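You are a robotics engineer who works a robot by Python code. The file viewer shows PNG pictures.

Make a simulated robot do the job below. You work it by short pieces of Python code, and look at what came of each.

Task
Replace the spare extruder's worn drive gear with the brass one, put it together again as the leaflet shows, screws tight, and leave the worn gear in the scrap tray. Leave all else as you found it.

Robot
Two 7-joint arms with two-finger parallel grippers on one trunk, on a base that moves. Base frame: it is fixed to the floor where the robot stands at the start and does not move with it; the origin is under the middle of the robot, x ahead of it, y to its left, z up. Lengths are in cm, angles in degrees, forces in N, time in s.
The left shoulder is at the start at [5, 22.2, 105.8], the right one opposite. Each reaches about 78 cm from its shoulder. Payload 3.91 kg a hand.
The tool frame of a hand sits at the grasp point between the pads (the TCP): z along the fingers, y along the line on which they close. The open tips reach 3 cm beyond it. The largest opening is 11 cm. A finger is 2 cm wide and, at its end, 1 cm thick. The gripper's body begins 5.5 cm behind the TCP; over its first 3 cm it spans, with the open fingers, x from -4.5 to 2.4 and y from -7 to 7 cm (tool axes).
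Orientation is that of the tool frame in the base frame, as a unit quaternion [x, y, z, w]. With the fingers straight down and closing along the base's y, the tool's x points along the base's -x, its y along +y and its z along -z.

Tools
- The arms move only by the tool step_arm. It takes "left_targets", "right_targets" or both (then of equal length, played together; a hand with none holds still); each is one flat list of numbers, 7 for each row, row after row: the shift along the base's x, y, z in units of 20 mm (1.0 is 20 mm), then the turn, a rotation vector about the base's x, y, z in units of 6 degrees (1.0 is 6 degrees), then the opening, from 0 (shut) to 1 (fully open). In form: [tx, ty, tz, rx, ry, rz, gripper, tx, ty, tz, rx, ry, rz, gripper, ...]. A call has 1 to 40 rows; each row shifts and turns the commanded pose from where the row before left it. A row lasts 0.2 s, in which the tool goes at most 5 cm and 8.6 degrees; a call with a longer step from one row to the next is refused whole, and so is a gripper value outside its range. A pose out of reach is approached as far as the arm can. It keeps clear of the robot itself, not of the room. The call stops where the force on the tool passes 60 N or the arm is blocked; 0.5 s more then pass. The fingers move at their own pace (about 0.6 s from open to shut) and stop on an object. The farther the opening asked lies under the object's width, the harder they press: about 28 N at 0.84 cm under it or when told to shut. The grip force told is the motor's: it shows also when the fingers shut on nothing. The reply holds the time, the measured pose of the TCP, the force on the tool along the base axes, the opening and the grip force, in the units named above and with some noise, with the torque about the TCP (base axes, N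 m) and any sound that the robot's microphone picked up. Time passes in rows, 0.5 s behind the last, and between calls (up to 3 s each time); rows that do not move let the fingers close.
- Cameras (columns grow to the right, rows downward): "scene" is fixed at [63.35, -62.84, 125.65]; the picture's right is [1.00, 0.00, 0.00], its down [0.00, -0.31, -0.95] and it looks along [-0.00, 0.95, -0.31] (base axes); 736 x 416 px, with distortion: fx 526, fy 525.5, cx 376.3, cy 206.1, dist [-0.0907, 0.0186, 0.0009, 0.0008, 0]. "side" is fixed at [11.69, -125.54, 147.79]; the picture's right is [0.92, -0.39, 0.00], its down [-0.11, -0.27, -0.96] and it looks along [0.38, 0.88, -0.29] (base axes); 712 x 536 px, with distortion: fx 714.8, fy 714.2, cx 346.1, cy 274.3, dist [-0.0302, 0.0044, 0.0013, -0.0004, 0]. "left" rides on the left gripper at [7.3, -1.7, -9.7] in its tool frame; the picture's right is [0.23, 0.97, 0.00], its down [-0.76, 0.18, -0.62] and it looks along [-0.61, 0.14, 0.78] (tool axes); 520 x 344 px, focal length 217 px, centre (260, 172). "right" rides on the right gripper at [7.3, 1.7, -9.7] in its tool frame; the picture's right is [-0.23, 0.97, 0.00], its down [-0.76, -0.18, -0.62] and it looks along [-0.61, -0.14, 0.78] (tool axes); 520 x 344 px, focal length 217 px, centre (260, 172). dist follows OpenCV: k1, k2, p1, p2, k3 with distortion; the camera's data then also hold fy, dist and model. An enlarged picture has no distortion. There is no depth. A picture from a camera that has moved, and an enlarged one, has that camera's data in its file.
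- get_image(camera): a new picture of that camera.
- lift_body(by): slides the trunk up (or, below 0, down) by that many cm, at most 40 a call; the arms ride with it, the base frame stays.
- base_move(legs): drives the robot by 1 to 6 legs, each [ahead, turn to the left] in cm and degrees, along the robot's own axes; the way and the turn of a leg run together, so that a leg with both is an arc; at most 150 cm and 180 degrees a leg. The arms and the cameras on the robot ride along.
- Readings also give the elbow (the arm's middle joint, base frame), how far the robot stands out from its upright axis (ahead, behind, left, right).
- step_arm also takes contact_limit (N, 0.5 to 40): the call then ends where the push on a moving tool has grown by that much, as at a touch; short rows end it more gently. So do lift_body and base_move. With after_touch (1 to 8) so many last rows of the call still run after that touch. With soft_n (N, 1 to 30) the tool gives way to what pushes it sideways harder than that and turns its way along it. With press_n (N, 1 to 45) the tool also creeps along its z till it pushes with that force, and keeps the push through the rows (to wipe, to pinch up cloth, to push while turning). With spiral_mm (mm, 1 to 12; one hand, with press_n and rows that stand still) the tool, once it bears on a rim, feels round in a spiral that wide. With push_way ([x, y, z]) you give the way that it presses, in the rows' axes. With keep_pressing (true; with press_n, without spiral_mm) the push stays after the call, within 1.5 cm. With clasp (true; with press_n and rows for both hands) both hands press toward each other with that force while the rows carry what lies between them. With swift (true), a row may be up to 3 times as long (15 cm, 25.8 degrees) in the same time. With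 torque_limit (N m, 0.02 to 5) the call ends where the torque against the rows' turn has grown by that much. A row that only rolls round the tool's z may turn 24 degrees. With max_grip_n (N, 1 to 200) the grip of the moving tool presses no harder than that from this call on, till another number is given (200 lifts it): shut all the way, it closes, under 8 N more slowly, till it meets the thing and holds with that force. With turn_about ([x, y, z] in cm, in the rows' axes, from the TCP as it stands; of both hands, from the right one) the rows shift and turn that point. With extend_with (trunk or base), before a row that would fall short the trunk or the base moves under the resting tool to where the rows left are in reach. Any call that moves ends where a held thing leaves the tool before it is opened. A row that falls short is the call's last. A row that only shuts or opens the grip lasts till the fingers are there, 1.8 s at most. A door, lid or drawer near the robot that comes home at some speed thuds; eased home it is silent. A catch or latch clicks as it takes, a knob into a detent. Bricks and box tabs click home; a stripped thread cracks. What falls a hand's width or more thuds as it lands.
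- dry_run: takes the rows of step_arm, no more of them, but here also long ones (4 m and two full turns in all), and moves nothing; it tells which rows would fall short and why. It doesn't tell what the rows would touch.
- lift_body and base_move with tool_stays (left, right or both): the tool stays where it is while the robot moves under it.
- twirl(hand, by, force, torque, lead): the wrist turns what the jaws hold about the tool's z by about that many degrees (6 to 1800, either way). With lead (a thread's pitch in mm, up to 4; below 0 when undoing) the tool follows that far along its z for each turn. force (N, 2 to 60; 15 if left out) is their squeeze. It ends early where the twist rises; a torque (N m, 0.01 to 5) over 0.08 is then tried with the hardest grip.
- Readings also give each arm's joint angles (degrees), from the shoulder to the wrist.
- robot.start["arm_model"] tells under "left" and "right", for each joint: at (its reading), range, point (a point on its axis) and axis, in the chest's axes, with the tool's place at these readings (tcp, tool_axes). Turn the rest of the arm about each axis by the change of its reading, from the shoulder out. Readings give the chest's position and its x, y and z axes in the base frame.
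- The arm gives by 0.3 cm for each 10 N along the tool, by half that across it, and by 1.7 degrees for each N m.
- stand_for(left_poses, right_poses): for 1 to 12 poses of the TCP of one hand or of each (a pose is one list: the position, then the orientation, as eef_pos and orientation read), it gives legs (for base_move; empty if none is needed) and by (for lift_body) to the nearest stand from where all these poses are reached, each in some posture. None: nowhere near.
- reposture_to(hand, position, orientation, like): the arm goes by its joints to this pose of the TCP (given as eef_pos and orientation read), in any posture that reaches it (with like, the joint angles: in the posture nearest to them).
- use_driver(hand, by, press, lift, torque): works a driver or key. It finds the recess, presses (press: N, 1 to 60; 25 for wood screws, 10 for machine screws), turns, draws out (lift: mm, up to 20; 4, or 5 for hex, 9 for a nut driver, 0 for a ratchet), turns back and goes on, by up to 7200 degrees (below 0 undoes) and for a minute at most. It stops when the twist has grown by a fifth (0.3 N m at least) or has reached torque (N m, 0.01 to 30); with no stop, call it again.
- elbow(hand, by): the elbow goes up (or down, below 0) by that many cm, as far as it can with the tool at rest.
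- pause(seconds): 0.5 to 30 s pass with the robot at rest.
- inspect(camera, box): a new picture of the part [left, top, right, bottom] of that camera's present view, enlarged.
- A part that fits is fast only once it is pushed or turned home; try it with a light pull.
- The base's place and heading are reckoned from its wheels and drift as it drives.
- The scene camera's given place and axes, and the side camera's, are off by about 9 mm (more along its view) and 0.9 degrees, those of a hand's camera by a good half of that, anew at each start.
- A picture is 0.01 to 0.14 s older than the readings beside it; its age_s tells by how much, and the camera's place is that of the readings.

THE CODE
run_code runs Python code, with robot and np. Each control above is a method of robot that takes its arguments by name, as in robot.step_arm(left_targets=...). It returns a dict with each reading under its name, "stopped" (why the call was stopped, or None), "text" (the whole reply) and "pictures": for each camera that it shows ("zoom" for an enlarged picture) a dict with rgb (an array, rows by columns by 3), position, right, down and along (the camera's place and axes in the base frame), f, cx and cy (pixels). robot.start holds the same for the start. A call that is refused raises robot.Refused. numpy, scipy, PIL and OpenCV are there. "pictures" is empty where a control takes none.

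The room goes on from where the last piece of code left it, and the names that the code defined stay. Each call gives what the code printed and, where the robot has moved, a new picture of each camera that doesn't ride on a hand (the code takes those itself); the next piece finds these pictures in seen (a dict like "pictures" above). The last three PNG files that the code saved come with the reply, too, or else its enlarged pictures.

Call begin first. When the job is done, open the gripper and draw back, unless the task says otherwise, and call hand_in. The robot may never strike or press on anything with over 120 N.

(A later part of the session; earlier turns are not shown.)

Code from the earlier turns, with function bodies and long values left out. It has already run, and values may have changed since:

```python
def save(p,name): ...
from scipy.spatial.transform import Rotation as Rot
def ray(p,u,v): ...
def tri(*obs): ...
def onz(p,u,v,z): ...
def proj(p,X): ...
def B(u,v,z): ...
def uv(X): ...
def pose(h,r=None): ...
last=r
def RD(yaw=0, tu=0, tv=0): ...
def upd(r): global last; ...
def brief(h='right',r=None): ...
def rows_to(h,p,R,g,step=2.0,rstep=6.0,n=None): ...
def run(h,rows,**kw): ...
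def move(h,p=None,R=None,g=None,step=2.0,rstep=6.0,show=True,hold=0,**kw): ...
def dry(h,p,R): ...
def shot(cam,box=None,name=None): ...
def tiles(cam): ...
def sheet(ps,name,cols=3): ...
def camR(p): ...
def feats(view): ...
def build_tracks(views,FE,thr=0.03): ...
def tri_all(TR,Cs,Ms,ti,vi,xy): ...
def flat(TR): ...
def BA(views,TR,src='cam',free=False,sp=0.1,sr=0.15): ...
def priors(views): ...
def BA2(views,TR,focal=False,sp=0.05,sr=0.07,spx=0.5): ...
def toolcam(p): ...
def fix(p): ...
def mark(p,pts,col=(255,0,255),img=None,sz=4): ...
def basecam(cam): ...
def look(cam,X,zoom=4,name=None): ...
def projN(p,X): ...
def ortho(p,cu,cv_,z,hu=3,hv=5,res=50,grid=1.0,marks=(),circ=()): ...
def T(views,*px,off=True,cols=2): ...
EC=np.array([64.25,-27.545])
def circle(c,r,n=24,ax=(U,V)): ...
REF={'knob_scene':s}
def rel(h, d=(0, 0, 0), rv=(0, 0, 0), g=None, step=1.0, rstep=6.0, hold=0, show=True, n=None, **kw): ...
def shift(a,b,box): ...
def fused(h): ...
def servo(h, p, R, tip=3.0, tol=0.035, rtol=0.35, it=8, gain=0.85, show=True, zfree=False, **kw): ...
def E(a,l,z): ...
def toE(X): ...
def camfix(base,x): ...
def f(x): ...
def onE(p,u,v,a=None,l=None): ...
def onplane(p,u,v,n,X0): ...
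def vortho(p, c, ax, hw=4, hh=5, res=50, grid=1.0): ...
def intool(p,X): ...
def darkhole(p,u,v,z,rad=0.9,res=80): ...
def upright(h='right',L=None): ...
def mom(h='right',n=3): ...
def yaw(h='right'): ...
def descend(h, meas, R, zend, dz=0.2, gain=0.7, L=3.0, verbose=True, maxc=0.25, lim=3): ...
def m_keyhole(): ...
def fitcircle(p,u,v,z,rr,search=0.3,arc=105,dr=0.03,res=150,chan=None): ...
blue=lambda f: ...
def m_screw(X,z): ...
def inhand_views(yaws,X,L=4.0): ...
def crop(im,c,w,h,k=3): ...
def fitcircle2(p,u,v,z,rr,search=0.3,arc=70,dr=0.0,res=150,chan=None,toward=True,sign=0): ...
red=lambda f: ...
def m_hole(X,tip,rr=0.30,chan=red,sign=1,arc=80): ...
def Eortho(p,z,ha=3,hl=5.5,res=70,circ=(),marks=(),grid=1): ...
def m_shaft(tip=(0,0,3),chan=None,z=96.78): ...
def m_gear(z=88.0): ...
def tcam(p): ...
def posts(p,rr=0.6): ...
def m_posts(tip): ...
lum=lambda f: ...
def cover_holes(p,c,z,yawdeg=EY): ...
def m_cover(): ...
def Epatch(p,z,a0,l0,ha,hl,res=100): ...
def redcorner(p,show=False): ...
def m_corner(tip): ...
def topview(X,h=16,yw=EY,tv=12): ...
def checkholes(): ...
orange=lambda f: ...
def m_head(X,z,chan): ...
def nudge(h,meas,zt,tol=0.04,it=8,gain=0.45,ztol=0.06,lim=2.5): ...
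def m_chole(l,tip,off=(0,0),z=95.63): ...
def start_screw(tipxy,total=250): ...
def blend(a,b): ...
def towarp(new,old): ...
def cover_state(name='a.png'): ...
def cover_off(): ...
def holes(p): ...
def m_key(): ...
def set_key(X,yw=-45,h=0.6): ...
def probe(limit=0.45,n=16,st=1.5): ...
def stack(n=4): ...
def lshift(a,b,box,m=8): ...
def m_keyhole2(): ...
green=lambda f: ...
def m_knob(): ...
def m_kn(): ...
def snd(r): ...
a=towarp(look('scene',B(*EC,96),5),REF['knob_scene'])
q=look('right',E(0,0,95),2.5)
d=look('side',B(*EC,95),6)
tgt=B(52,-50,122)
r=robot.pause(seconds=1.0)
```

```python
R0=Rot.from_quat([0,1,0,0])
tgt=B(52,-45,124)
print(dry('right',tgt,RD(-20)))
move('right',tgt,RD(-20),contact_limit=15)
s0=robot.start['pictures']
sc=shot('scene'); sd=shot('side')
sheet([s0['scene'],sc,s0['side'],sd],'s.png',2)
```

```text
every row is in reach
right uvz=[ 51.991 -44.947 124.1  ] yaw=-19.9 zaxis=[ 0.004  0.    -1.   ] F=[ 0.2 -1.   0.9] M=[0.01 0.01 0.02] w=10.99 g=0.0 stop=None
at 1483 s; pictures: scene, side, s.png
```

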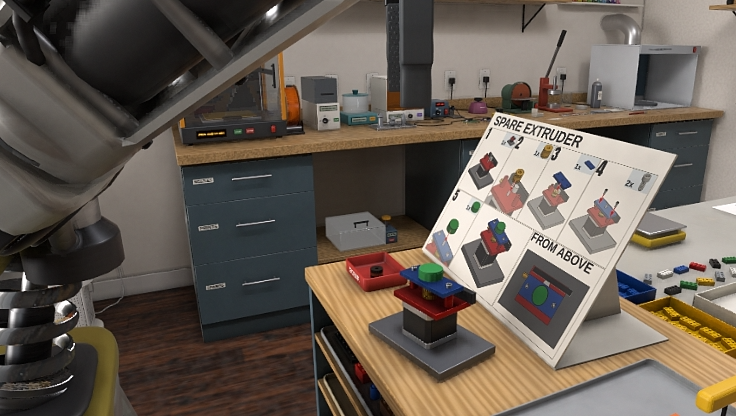

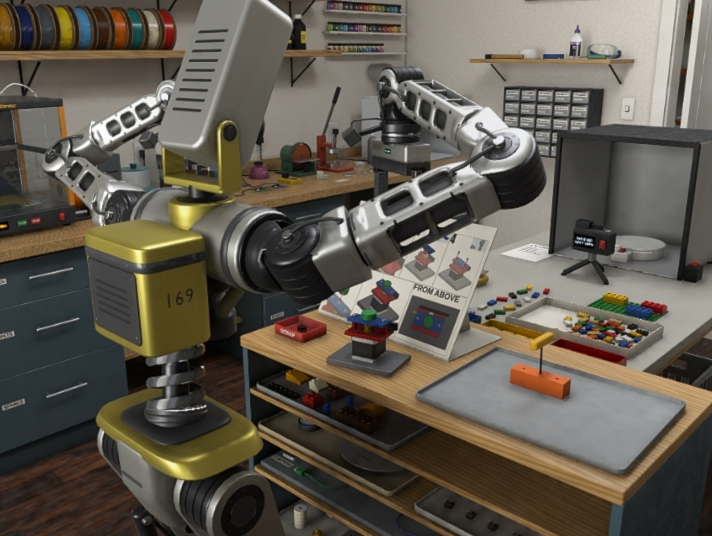

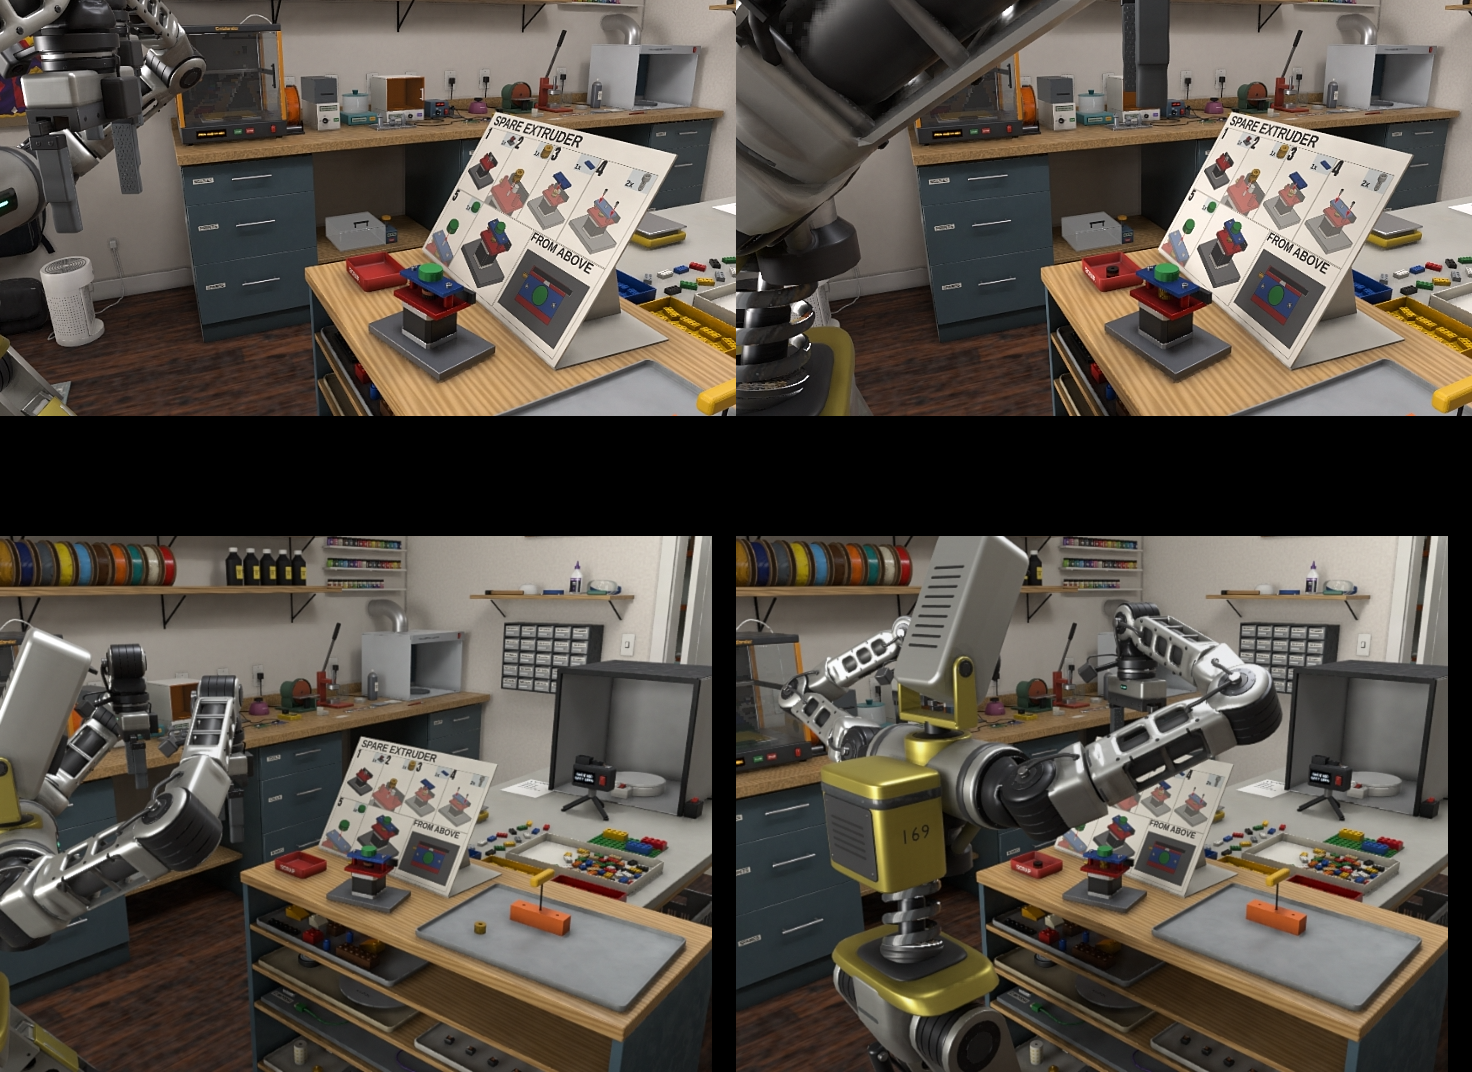

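Request:
hand_in()

```text
Handed in.
```

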